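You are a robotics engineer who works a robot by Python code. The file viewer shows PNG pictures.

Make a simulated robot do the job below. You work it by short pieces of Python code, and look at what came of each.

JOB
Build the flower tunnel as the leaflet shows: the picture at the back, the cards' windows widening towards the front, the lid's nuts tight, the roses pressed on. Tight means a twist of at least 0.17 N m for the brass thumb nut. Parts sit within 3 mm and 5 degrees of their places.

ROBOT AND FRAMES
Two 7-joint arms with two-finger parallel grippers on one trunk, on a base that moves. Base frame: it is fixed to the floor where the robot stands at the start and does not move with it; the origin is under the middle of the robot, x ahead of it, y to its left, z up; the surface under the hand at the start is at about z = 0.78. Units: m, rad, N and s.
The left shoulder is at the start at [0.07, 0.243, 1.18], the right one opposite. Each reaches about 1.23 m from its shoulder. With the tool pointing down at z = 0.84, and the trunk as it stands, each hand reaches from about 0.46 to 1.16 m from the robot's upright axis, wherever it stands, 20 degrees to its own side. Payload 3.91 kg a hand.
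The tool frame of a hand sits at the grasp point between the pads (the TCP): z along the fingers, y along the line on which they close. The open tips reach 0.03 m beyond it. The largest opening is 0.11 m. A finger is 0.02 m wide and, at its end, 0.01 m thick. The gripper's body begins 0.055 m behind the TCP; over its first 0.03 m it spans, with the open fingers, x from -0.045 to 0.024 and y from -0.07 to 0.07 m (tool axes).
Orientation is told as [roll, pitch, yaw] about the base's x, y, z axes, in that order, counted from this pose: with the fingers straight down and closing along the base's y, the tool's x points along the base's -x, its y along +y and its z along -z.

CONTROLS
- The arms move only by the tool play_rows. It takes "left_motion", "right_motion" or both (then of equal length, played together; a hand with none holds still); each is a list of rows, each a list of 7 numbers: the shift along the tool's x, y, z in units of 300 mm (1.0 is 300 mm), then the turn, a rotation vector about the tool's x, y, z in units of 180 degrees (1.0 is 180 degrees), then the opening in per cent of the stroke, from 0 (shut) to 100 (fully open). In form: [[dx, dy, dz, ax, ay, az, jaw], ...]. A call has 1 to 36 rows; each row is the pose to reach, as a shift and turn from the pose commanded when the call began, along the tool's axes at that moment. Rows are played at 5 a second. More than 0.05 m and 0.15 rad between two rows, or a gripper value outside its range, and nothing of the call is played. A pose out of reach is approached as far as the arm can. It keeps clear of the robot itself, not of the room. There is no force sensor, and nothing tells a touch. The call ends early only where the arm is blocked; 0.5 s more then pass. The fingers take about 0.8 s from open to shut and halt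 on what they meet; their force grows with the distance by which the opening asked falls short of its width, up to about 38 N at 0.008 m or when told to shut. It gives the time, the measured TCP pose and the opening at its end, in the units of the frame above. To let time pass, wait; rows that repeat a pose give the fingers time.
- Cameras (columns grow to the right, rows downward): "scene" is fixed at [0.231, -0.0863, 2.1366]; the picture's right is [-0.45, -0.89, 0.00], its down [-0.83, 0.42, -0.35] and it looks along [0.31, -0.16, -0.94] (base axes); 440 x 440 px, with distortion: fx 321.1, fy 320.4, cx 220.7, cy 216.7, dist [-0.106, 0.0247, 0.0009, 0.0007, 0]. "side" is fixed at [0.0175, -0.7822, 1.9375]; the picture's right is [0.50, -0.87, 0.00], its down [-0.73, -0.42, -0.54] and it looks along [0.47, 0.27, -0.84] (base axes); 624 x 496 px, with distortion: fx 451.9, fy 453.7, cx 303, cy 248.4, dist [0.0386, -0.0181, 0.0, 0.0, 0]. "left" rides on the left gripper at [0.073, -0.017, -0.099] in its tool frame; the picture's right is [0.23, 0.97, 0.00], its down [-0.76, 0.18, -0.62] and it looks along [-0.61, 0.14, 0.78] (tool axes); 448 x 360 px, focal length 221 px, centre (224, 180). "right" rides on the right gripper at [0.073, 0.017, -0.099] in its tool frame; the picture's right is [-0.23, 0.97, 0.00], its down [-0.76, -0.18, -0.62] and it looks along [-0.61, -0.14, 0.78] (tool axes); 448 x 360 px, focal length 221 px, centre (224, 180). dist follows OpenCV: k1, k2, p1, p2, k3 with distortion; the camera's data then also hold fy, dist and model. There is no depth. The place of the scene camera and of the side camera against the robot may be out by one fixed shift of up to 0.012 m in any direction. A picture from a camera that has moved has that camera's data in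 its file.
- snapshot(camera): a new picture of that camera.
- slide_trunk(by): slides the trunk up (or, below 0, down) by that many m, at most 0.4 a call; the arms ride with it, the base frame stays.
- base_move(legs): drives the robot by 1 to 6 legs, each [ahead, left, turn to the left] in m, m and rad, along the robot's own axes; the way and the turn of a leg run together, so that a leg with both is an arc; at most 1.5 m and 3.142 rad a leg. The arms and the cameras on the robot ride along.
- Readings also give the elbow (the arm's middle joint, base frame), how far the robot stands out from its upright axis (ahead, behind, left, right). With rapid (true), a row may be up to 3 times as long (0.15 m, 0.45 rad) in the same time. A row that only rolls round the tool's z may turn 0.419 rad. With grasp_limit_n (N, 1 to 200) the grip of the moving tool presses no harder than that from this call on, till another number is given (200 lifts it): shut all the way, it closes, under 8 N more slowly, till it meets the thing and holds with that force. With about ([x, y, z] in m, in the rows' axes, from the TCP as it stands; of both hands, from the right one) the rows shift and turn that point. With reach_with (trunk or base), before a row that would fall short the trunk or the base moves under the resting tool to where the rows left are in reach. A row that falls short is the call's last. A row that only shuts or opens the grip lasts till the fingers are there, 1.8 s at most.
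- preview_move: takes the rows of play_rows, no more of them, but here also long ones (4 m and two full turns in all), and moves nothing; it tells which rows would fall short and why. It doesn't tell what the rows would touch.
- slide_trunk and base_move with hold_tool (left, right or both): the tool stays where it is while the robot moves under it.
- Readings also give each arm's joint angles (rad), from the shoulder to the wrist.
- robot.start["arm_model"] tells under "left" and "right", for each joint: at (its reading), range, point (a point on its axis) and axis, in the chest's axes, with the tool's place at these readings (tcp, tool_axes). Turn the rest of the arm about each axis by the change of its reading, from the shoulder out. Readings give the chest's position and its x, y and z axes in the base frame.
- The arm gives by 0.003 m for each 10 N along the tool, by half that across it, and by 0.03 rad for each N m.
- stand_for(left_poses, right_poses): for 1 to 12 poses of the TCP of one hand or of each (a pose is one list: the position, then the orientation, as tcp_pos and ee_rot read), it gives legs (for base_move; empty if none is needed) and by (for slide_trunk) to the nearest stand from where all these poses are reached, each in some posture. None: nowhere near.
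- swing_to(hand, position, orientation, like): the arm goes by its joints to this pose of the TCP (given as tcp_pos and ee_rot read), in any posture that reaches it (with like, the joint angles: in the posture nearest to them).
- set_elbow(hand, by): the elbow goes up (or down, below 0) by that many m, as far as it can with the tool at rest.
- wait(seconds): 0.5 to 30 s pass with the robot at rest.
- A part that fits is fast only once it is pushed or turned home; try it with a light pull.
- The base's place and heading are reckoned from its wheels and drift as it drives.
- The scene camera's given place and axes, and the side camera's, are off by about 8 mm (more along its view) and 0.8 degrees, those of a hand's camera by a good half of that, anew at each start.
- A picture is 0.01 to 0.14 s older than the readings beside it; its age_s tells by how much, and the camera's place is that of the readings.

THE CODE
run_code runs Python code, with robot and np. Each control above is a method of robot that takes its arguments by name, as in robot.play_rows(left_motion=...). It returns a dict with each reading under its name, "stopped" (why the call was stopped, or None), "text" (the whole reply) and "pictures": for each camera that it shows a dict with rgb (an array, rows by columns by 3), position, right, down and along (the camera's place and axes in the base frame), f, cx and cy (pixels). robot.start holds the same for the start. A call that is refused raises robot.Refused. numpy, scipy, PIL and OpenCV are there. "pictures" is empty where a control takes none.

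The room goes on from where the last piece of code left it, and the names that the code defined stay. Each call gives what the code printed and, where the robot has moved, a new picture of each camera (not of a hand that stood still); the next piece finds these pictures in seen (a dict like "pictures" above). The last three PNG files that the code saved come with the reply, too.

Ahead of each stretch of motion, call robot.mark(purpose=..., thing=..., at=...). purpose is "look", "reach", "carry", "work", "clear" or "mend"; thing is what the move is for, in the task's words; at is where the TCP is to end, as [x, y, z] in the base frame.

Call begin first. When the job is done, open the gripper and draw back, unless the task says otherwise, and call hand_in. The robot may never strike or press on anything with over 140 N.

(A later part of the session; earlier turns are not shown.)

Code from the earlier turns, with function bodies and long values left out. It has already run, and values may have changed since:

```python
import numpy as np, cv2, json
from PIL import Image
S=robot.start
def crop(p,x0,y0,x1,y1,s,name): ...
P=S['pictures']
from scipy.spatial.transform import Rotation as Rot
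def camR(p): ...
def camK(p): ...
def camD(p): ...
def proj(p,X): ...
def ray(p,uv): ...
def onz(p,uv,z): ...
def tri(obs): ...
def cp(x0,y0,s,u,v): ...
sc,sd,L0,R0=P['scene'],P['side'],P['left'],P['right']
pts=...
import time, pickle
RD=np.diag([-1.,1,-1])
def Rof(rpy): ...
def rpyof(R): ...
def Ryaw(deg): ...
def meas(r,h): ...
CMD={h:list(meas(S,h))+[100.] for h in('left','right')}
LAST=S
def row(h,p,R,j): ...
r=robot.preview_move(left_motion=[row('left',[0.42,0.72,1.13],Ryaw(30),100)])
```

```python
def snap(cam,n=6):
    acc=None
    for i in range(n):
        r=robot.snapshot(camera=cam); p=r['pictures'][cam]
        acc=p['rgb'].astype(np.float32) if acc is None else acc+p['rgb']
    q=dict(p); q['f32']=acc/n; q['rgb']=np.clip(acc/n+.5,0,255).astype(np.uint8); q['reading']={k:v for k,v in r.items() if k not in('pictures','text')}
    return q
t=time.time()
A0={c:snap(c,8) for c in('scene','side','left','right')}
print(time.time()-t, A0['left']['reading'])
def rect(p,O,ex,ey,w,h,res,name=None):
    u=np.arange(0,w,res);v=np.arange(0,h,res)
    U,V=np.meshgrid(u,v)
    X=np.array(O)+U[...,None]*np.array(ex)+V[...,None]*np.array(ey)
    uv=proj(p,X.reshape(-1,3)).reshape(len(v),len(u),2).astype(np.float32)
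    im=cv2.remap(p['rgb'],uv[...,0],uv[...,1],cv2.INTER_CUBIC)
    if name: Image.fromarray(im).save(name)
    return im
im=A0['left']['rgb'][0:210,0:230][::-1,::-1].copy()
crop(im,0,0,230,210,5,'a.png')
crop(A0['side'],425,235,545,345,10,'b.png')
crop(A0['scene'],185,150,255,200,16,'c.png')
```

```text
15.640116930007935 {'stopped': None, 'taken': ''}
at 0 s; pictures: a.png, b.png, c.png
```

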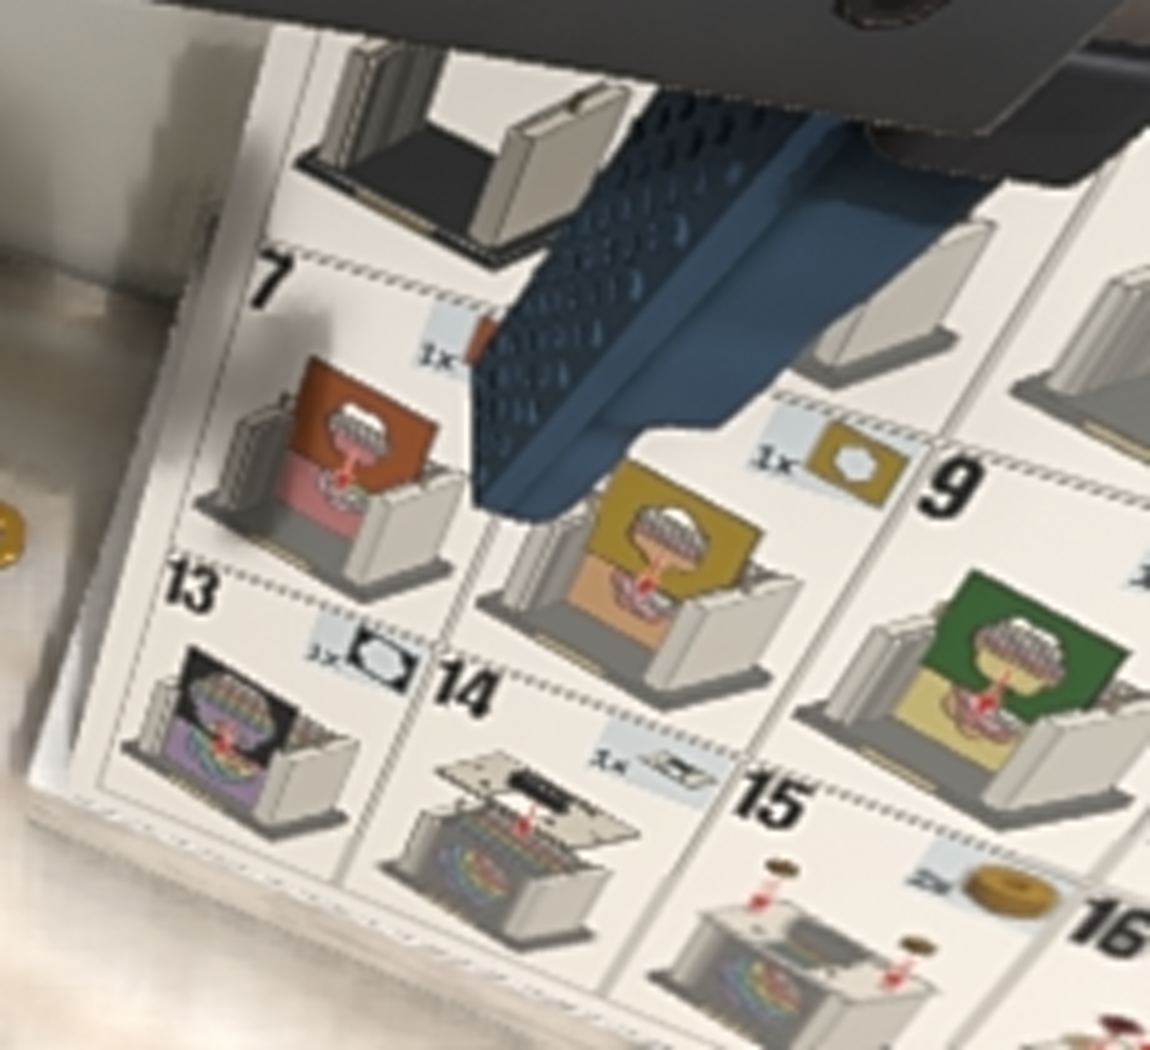

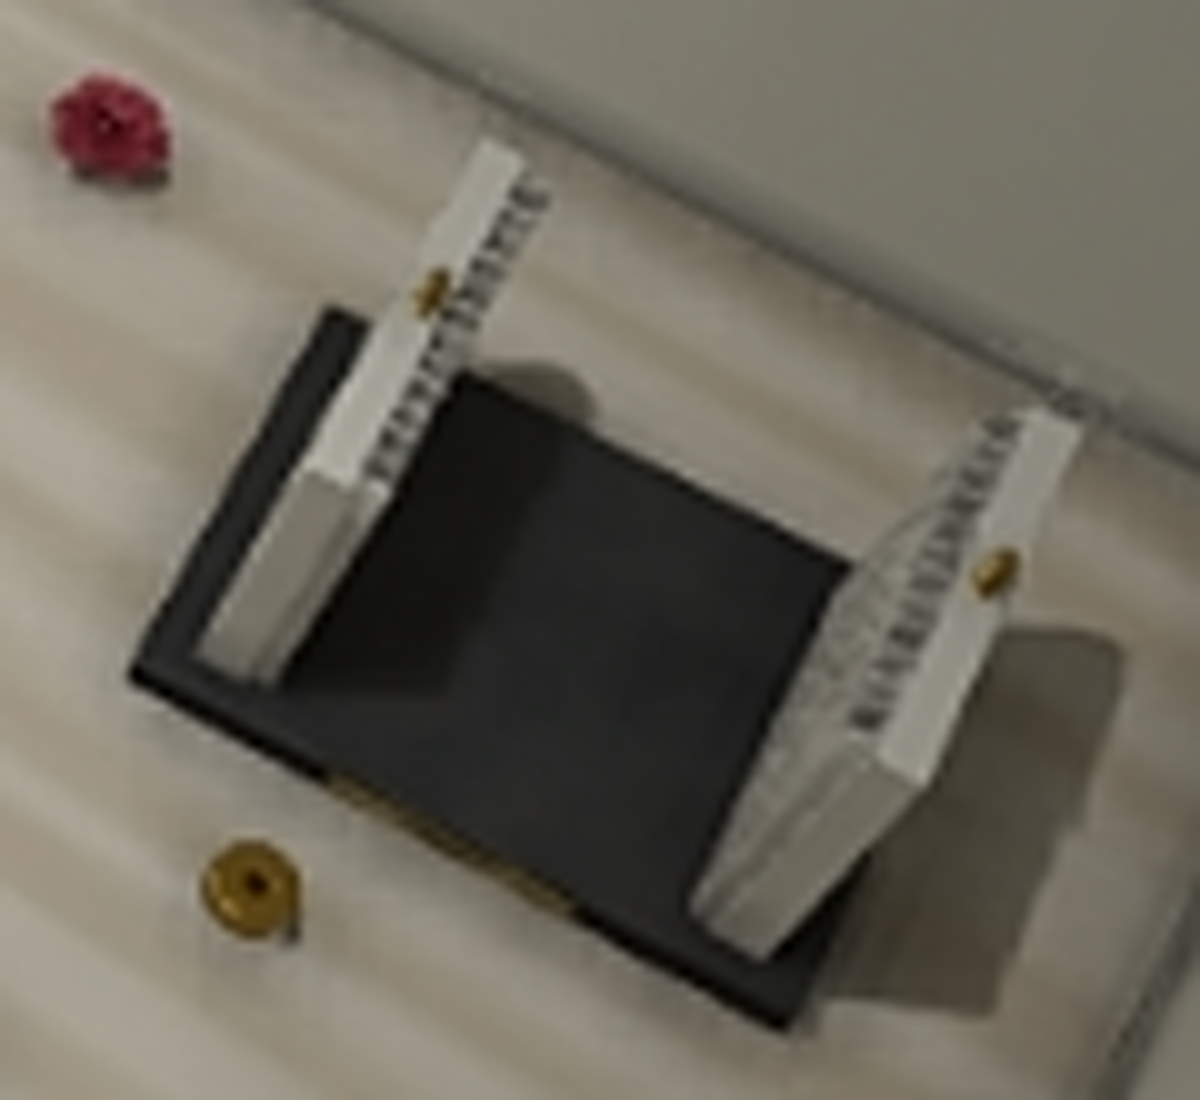

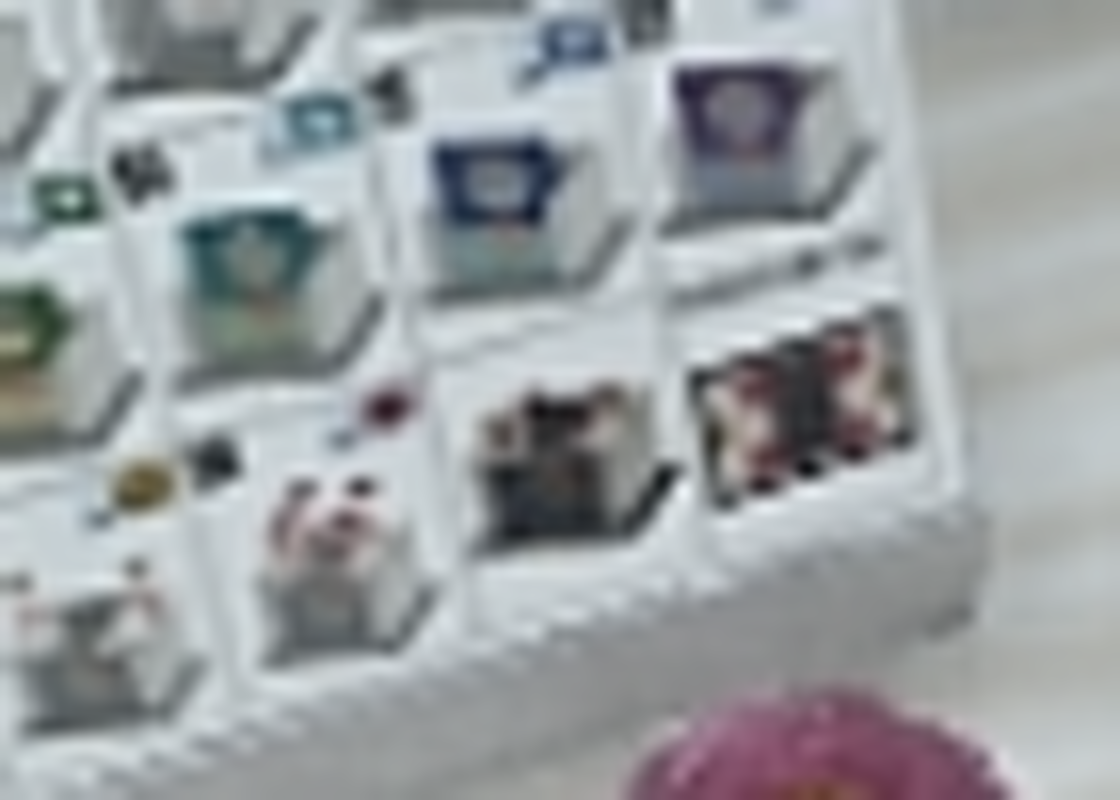

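```python
from scipy.spatial.transform import Slerp
def plan(h,wps,acc=0.45,n=None):
    """wps: dicts p, R (or yaw), v (speed on the leg that ends here), r (corner radius), j (jaw from the leg's start), ja (fraction of leg where jaw changes)"""
    p0,R0_,j0=CMD[h]
    Ps=[np.array(p0)];Rs=[R0_];vs=[];rs=[0];js=[];jas=[];j=j0
    for w in wps:
        Ps.append(np.array(w.get('p',Ps[-1]),float));Rs.append(w['R'] if 'R' in w else (Ryaw(w['yaw']) if 'yaw' in w else Rs[-1]))
        vs.append(w.get('v',0.235));rs.append(w.get('r',0));js.append((j,w.get('j',j),w.get('ja',0.)));j=w.get('j',j)
    m=len(wps);sl=Slerp(np.arange(m+1),Rot.from_matrix(np.array(Rs)))
    Ls=[np.linalg.norm(Ps[i+1]-Ps[i]) for i in range(m)]
    T=np.linspace(0,m,m*400+1);X=np.array([np.interp(T,np.arange(m+1),[p[k] for p in Ps]) for k in range(3)]).T
    for i in range(1,m):
        if rs[i]>0:
            a=min(rs[i]/max(Ls[i-1],1e-9),0.5 if rs[i-1]>0 else 0.95);b=min(rs[i]/max(Ls[i],1e-9),0.5 if (i+1<m and rs[i+1]>0) else 0.95)
            A=Ps[i]+(Ps[i-1]-Ps[i])*a;B=Ps[i]+(Ps[i+1]-Ps[i])*b
            k=(T>=i-a)&(T<=i+b);u=np.where(T[k]<i,0.5*(T[k]-(i-a))/a,0.5+0.5*(T[k]-i)/b)[:,None]
            X[k]=(1-u)**2*A+2*u*(1-u)*Ps[i]+u*u*B
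    RR=sl(T);dth=(RR[:-1].inv()*RR[1:]).magnitude();ds=np.maximum(np.maximum(np.linalg.norm(np.diff(X,axis=0),axis=1),dth/3.),1e-9)
    seg=np.minimum(T.astype(int),m-1);v=np.array(vs)[seg].astype(float);v[0]=v[-1]=0.01
    for i in range(1,len(v)): v[i]=min(v[i],np.sqrt(v[i-1]**2+2*acc*ds[i-1]))
    for i in range(len(v)-2,-1,-1): v[i]=min(v[i],np.sqrt(v[i+1]**2+2*acc*ds[i]))
    tt=np.r_[0,np.cumsum(ds/(0.5*(v[1:]+v[:-1])))]
    N=n or max(1,int(np.ceil(tt[-1]/0.2)));ts=np.arange(1,N+1)/N*tt[-1]
    Tq=np.clip(np.interp(ts,tt,T),0,m);out=[]
    for q in Tq:
        i=min(int(q-1e-9),m-1);ja,jb,f=js[i]
        out.append((np.array([np.interp(q,T,X[:,k]) for k in range(3)]),sl(q).as_matrix(),jb if q-i>=f else ja))
    return out
LOG=[]
def play(right=None,left=None,quiet=False,**kw):
    global LAST
    seq={h:s for h,s in(('right',right),('left',left)) if s}
    N=max(len(s) for s in seq.values())
    seq={h:s+[s[-1]]*(N-len(s)) for h,s in seq.items()}
    i=0
    while i<N:
        k=min(36,N-i)
        r=robot.play_rows(**{h+'_motion':[row(h,*x) for x in s[i:i+k]] for h,s in seq.items()},**kw)
        LAST=r
        for h,s in seq.items(): CMD[h]=list(s[i+k-1])
        i+=k
        if r['stopped']:
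            print('STOPPED',r['text']);return r
    for h in seq:
        p,R=meas(r,h)
        LOG.append((h,CMD[h][0].copy(),CMD[h][1].copy(),p,R,r[h+'_finger_gap'],r[h+'_joint angles'],r['chest position']))
        if not quiet: print(h,'rows',N,'t',r['time_s'],'pos',p,'err mm',np.round((p-CMD[h][0])*1e3,1),'roterr deg',np.round(np.degrees(Rot.from_matrix(R@CMD[h][1].T).as_rotvec()),2),'gap',r[h+'_finger_gap'],'q',r[h+'_joint angles'],'elbow',r[h+'_elbow'],'chest',r['chest position'])
    return r
V={}
def view(name,cam='right',n=5):
    q=snap(cam,n)
    if cam in('left','right'):
        q['tcp'],q['Rt']=meas(LAST,cam);q['gap']=LAST[cam+'_finger_gap'];q['cmd']=[CMD[cam][0].copy(),CMD[cam][1].copy()];q['q']=LAST[cam+'_joint angles']
    q['cam']=cam;V[name]=q
    return q
for c in('left','right'):
    q=A0[c];q['tcp'],q['Rt']=meas(S,c);q['gap']=S[c+'_finger_gap'];q['cam']=c;V[c+'0']=q
V['scene0']=A0['scene'];V['side0']=A0['side']
lp=plan('left',[dict(p=[0.45,0.68,1.14],yaw=45)])
rp=plan('right',[dict(p=[0.61,-0.17,1.10],yaw=-15)],n=len(lp)-4)
print(len(lp),len(rp))
rp=[tuple(CMD['right'])]*4+rp
print(robot.preview_move(left_motion=[row('left',*x) for x in lp],right_motion=[row('right',*x) for x in rp])['text'])
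robot.mark(purpose='reach',thing='picture card',at=[0.705,0.04,0.915])
r=play(right=rp,left=lp)
q=view('r1');print(q['position'],r['pictures'].keys())
crop(q,0,0,448,260,3,'a.png')
```

```text
21 17
every row is in reach
right rows 21 t 5.5 pos [ 0.6053 -0.1688  1.1019] err mm [-4.7  1.2  1.9] roterr deg [-0.17  0.04  0.33] gap 0.1099 q [1.525, 0.869, -1.264, 2.187, -1.442, 1.81, -1.557] elbow [0.4493, -0.6327, 1.1751] chest [0.0063, 0.0025, 1.1789]
left rows 21 t 5.5 pos [0.4479 0.6808 1.139 ] err mm [-2.1  0.8 -1. ] roterr deg [-0.08  0.08  0.09] gap 0.1101 q [1.609, 1.817, -1.283, 2.079, -1.419, 1.854, -2.072] elbow [-0.0268, 0.777, 1.1877] chest [0.0063, 0.0025, 1.1789]
[ 0.5396 -0.1326  1.2016] dict_keys([])
at 5 s; pictures: scene, right, left, side, a.png
```

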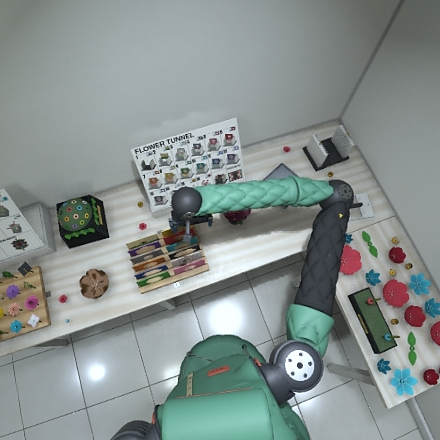

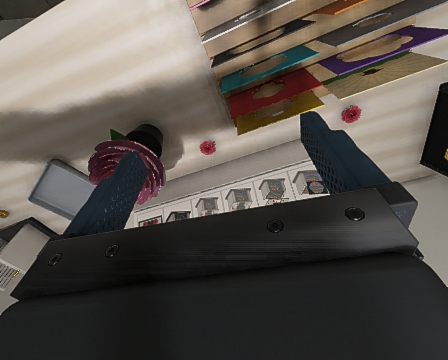

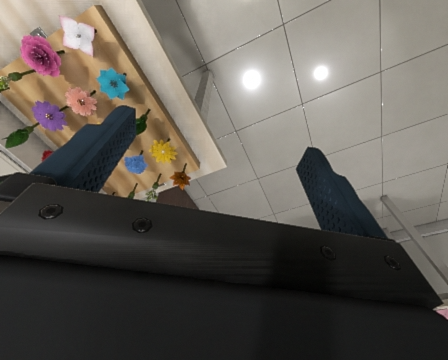

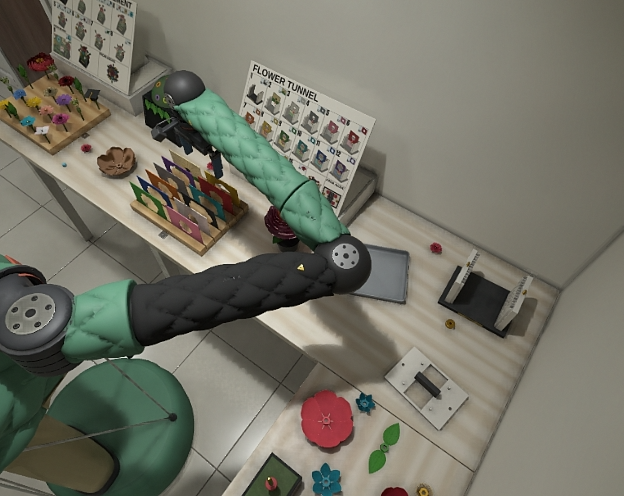

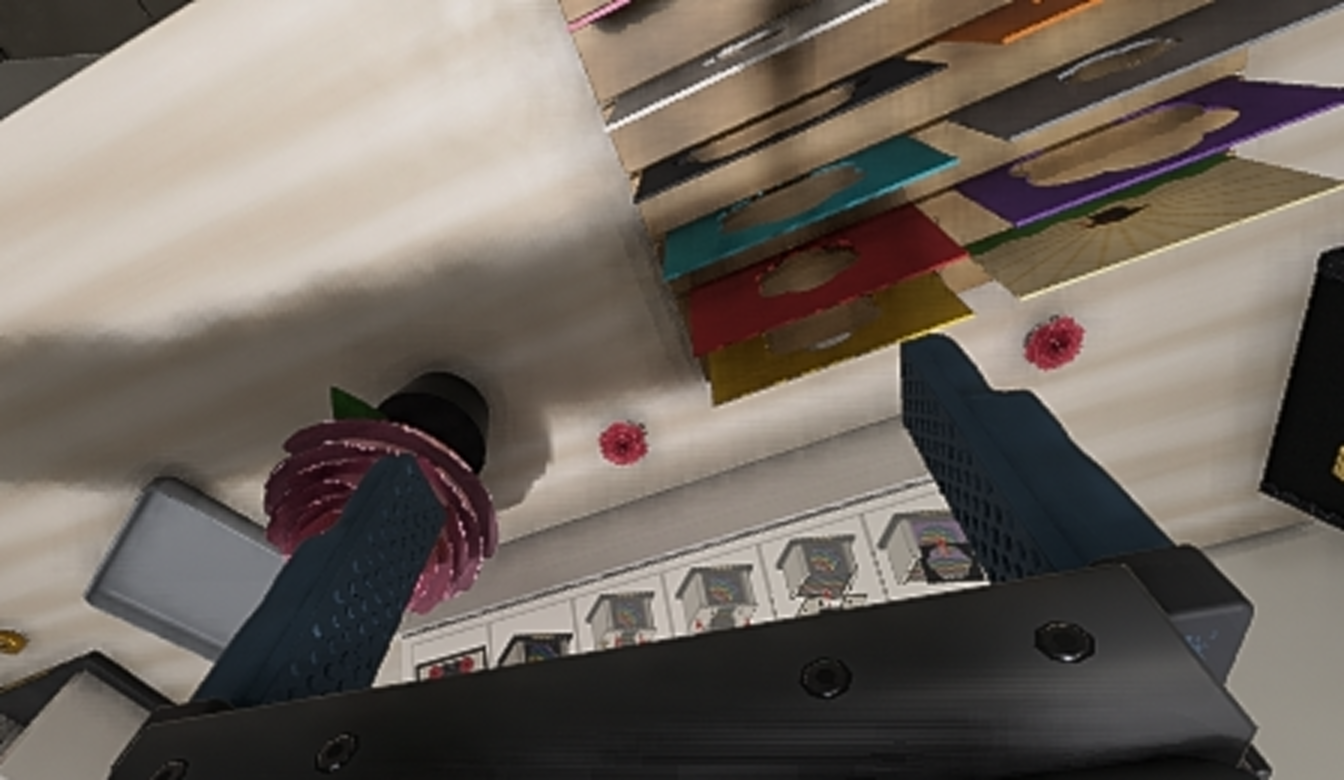

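```python
V['side1']=snap('side',5);V['scene1']=snap('scene',5)
rp=plan('right',[dict(p=[0.708,0.035,1.01],yaw=-96.5,j=20,ja=0.3)])
r=play(right=rp)
q=view('r2');print(q['position'])
crop(q,0,0,448,260,3,'a.png')
```

```text
right rows 13 t 8.3 pos [0.7038 0.0363 1.0108] err mm [-4.2  1.3  0.8] roterr deg [ 0.12  0.04 -0.1 ] gap 0.0223 q [1.478, 0.457, -1.407, 1.855, -1.621, 1.705, -0.07] elbow [0.5683, -0.4494, 1.1368] chest [0.008, 0.0056, 1.1774]
[0.7299 0.1076 1.111 ]
at 8 s; pictures: scene, right, side, a.png
```

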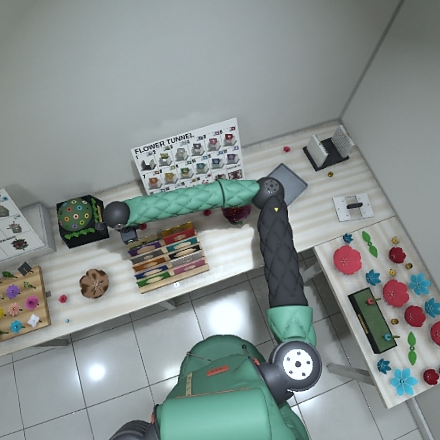

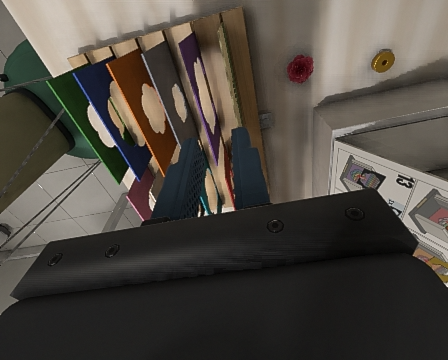

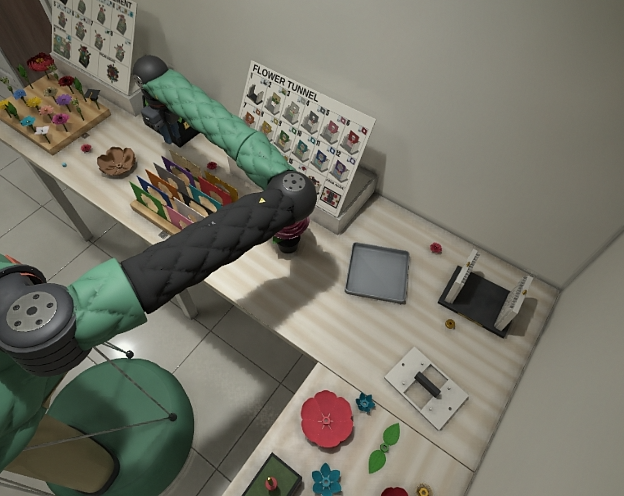

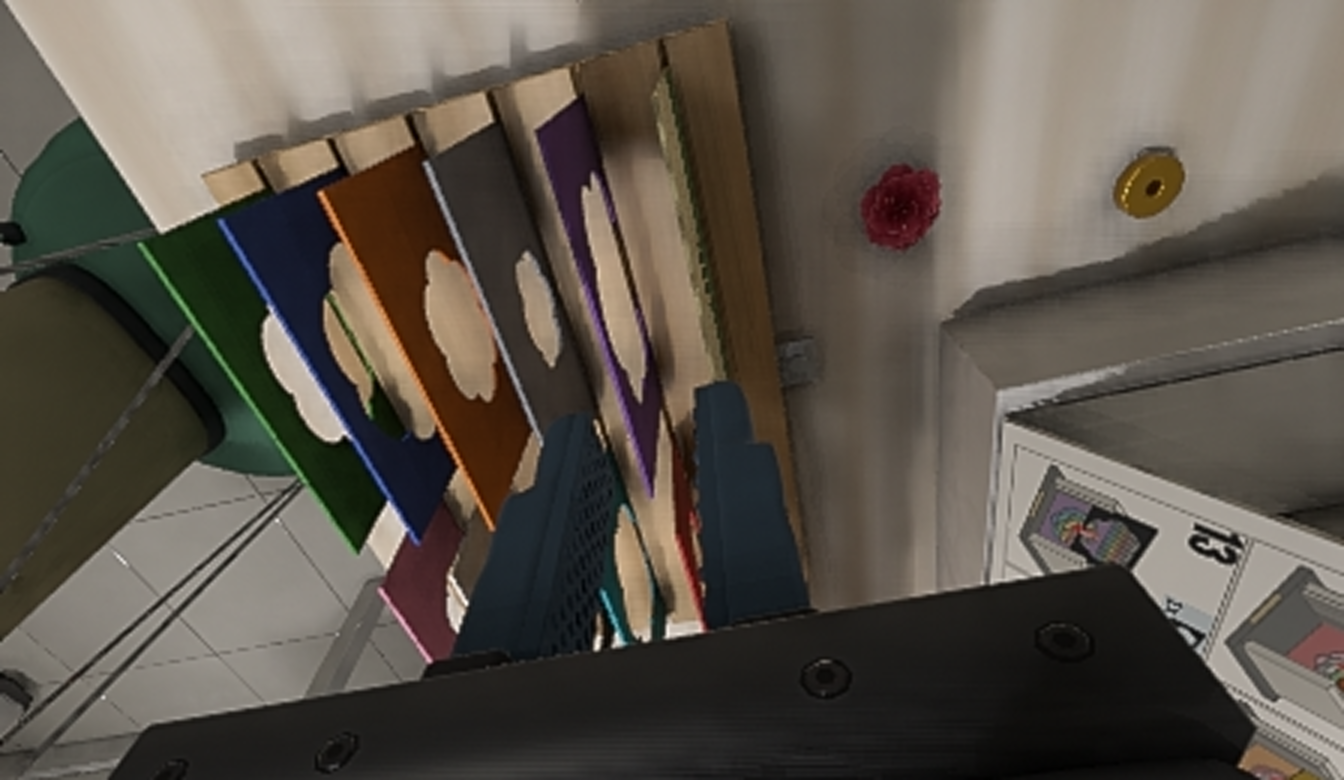

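```python
def gam(p,g=0.7): 
    im=p['f32'] if 'f32' in p else p['rgb'].astype(np.float32)
    return (255*(np.clip(im,0,255)/255)**g).astype(np.uint8)
crop(gam(V['r2']),40,0,280,200,6,'a.png')
crop(gam(V['r1']),190,0,448,160,6,'b.png')
crop(gam(V['r2']),140,110,290,235,9,'c.png')
```

```text
at 8 s; pictures: a.png, b.png, c.png
```

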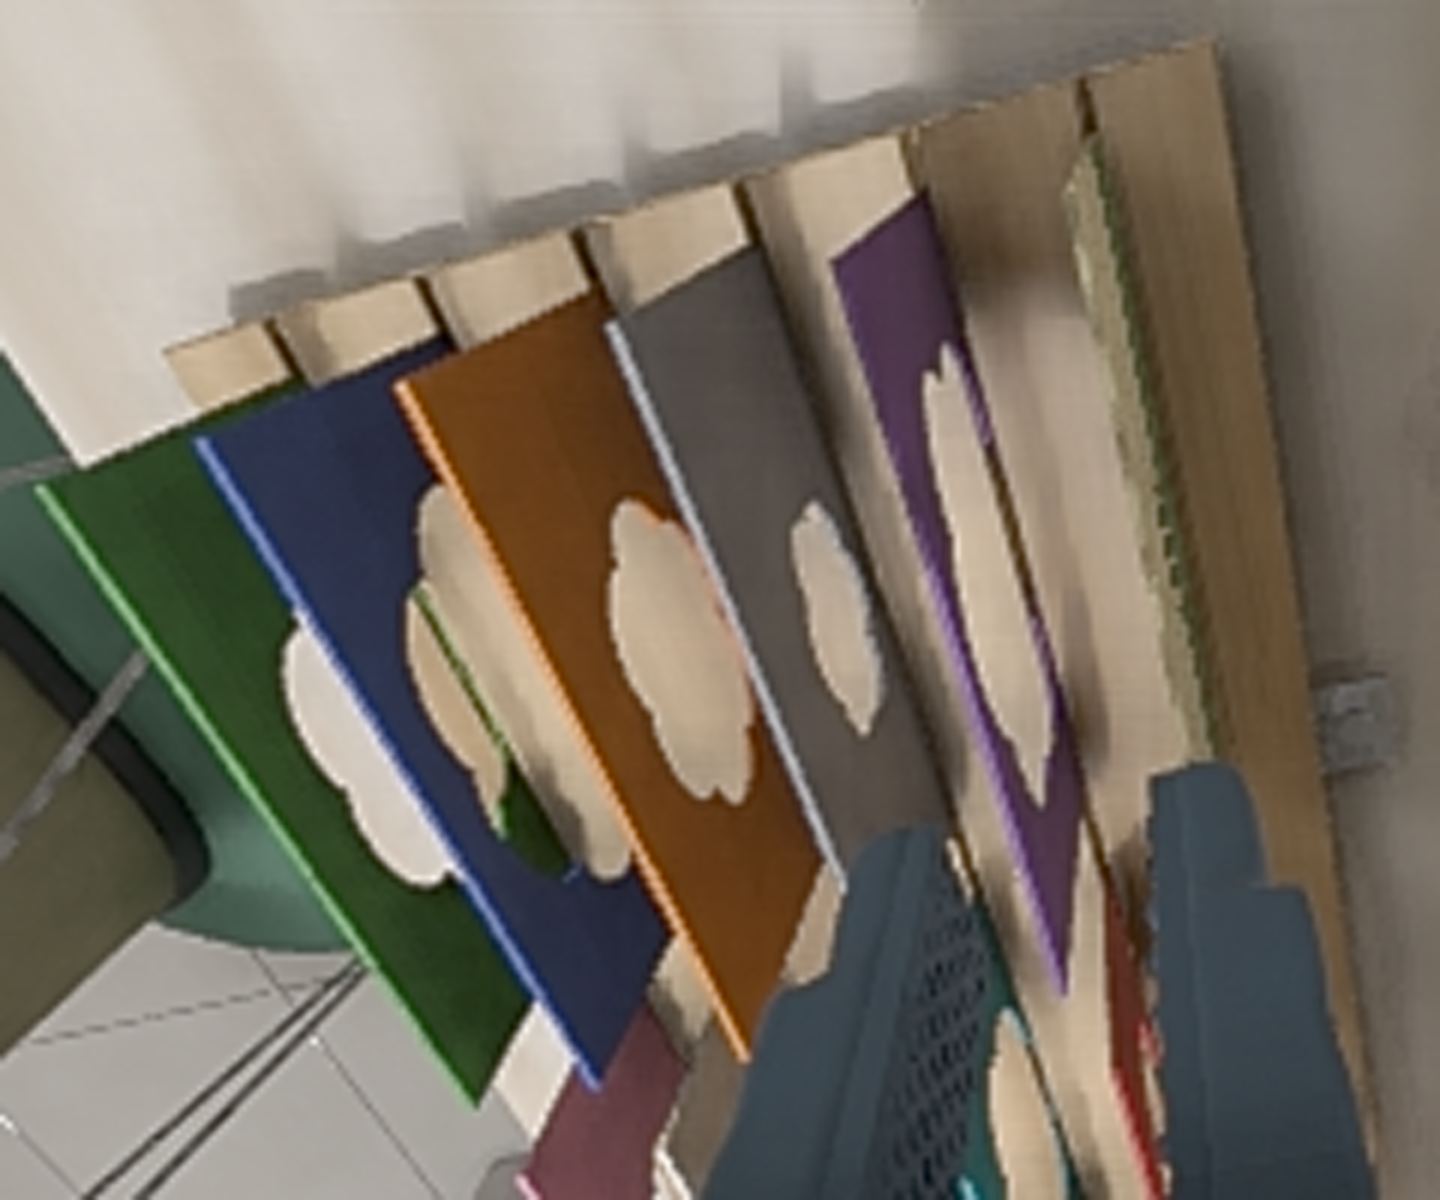

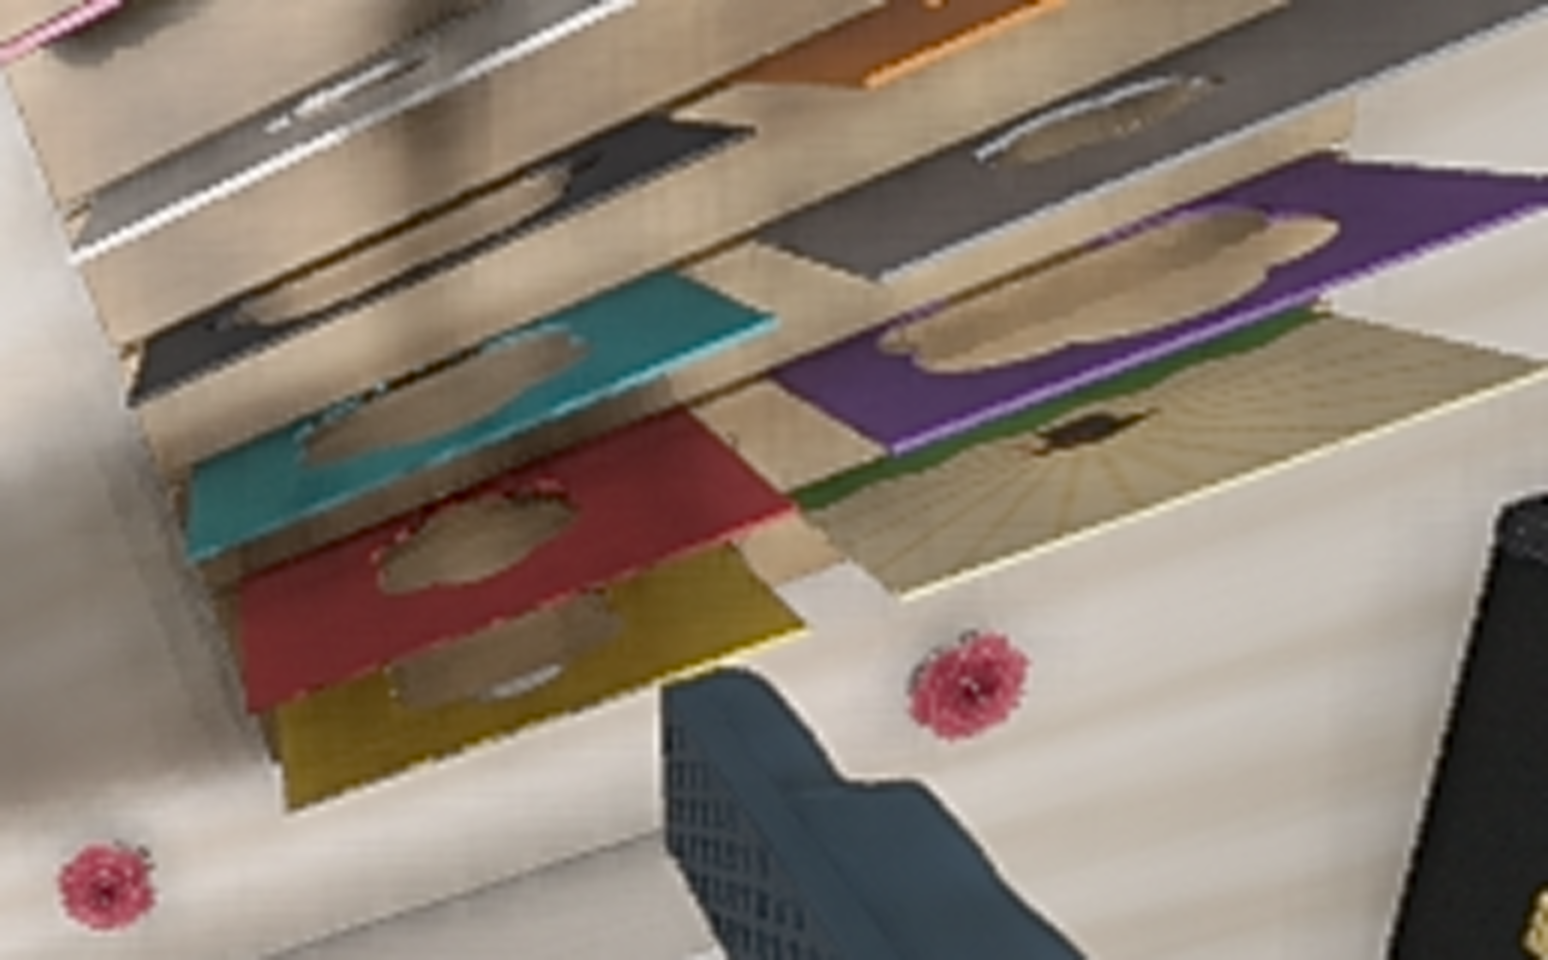

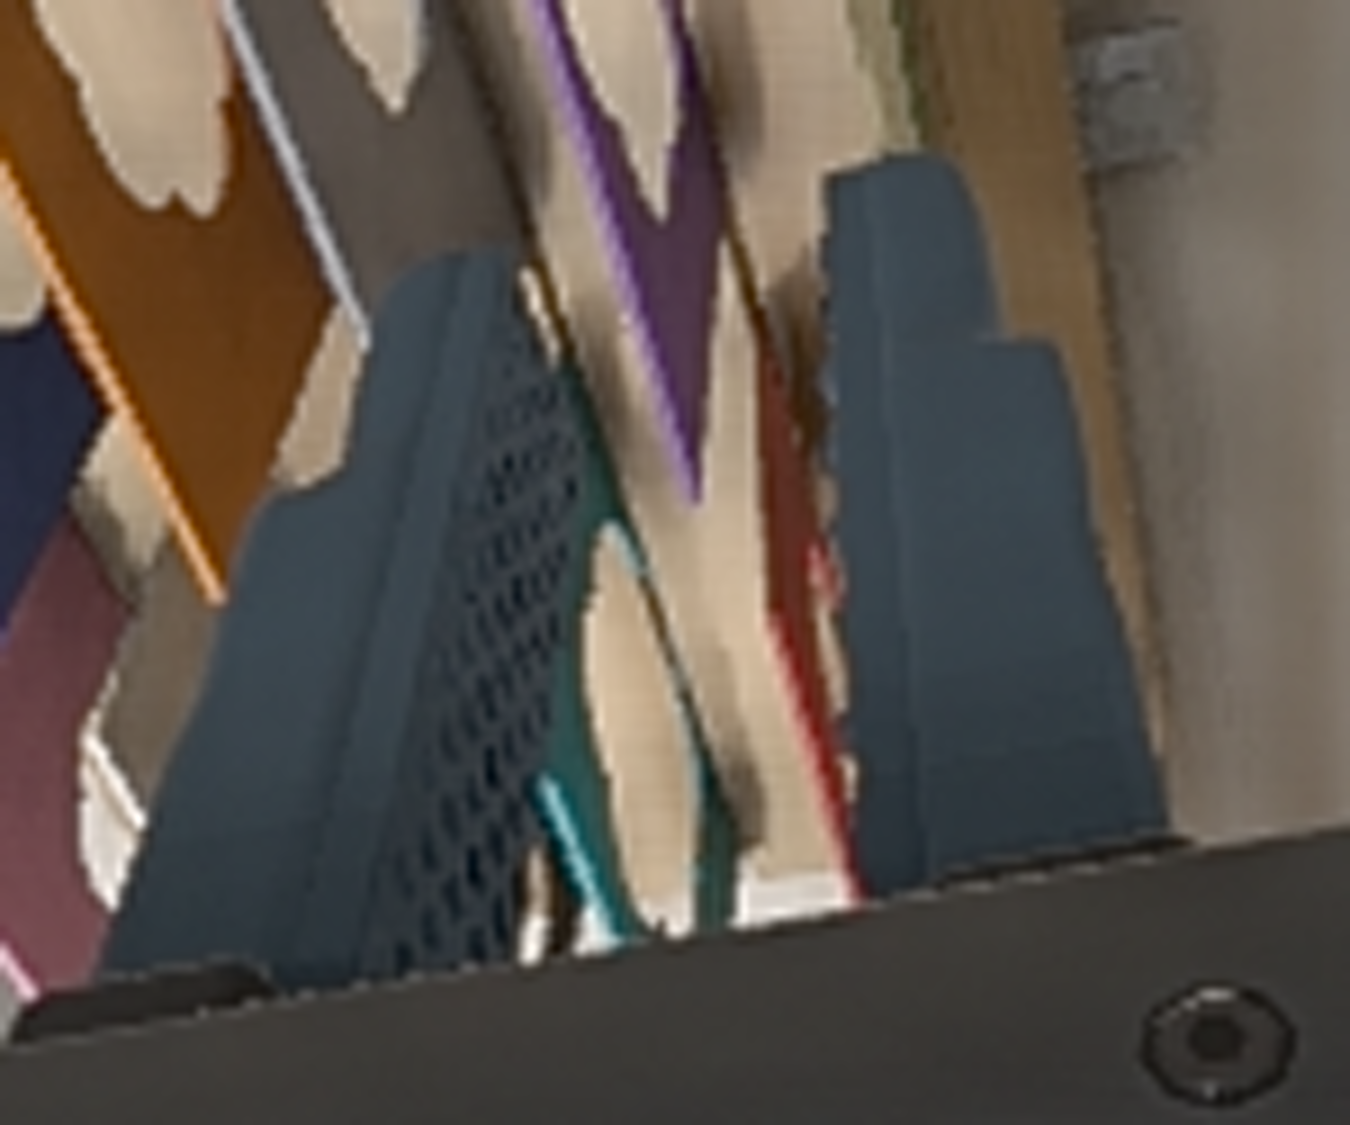

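```python
for k in('right0','r1','r2'):
    q=V[k];print(q['Rt'].T@(q['position']-q['tcp']),(camR(q)@q['Rt']).ravel())
def tile(items,name,cols=3):
    ims=[]
    for (p,u,v,h,s) in items:
        im=gam(p) if isinstance(p,dict) else p
        M=np.array([[s,0,-(u-h)*s+(s-1)/2],[0,s,-(v-h)*s+(s-1)/2]],float)
        c=cv2.warpAffine(im,M,(2*h*s,2*h*s),flags=cv2.INTER_CUBIC)
        for t in range(0,2*h):
            if (u-h+t)%5==0:
                x=int(t*s+(s-1)/2);cv2.line(c,(x,0),(x,8),(255,255,0),1);cv2.putText(c,str(u-h+t),(x-12,22),0,0.4,(255,255,0),1)
            if (v-h+t)%5==0:
                y=int(t*s+(s-1)/2);cv2.line(c,(0,y),(8,y),(255,255,0),1);cv2.putText(c,str(v-h+t),(10,y+4),0,0.4,(255,255,0),1)
        ims.append(c)
    while len(ims)%cols: ims.append(np.zeros_like(ims[0]))
    Image.fromarray(np.vstack([np.hstack(ims[i:i+cols]) for i in range(0,len(ims),cols)])).save(name)
crop(gam(V['right0']),100,100,340,220,6,'a.png')
crop(gam(V['r1']),0,130,220,240,6,'b.png')
crop(gam(V['r2']),270,30,448,200,7,'c.png')
```

```text
[ 0.0732  0.0189 -0.0992] [-0.2253  0.9743 -0.0005 -0.7618 -0.1764 -0.6233 -0.6074 -0.14    0.782 ]
[ 0.0727  0.0181 -0.0998] [-0.2287  0.9734  0.001  -0.7614 -0.1783 -0.6234 -0.6066 -0.1433  0.7819]
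[ 0.074   0.0176 -0.1001] [-0.2281  0.9737 -0.     -0.7606 -0.1782 -0.6242 -0.6078 -0.1423  0.7812]
at 8 s; pictures: a.png, b.png, c.png
```

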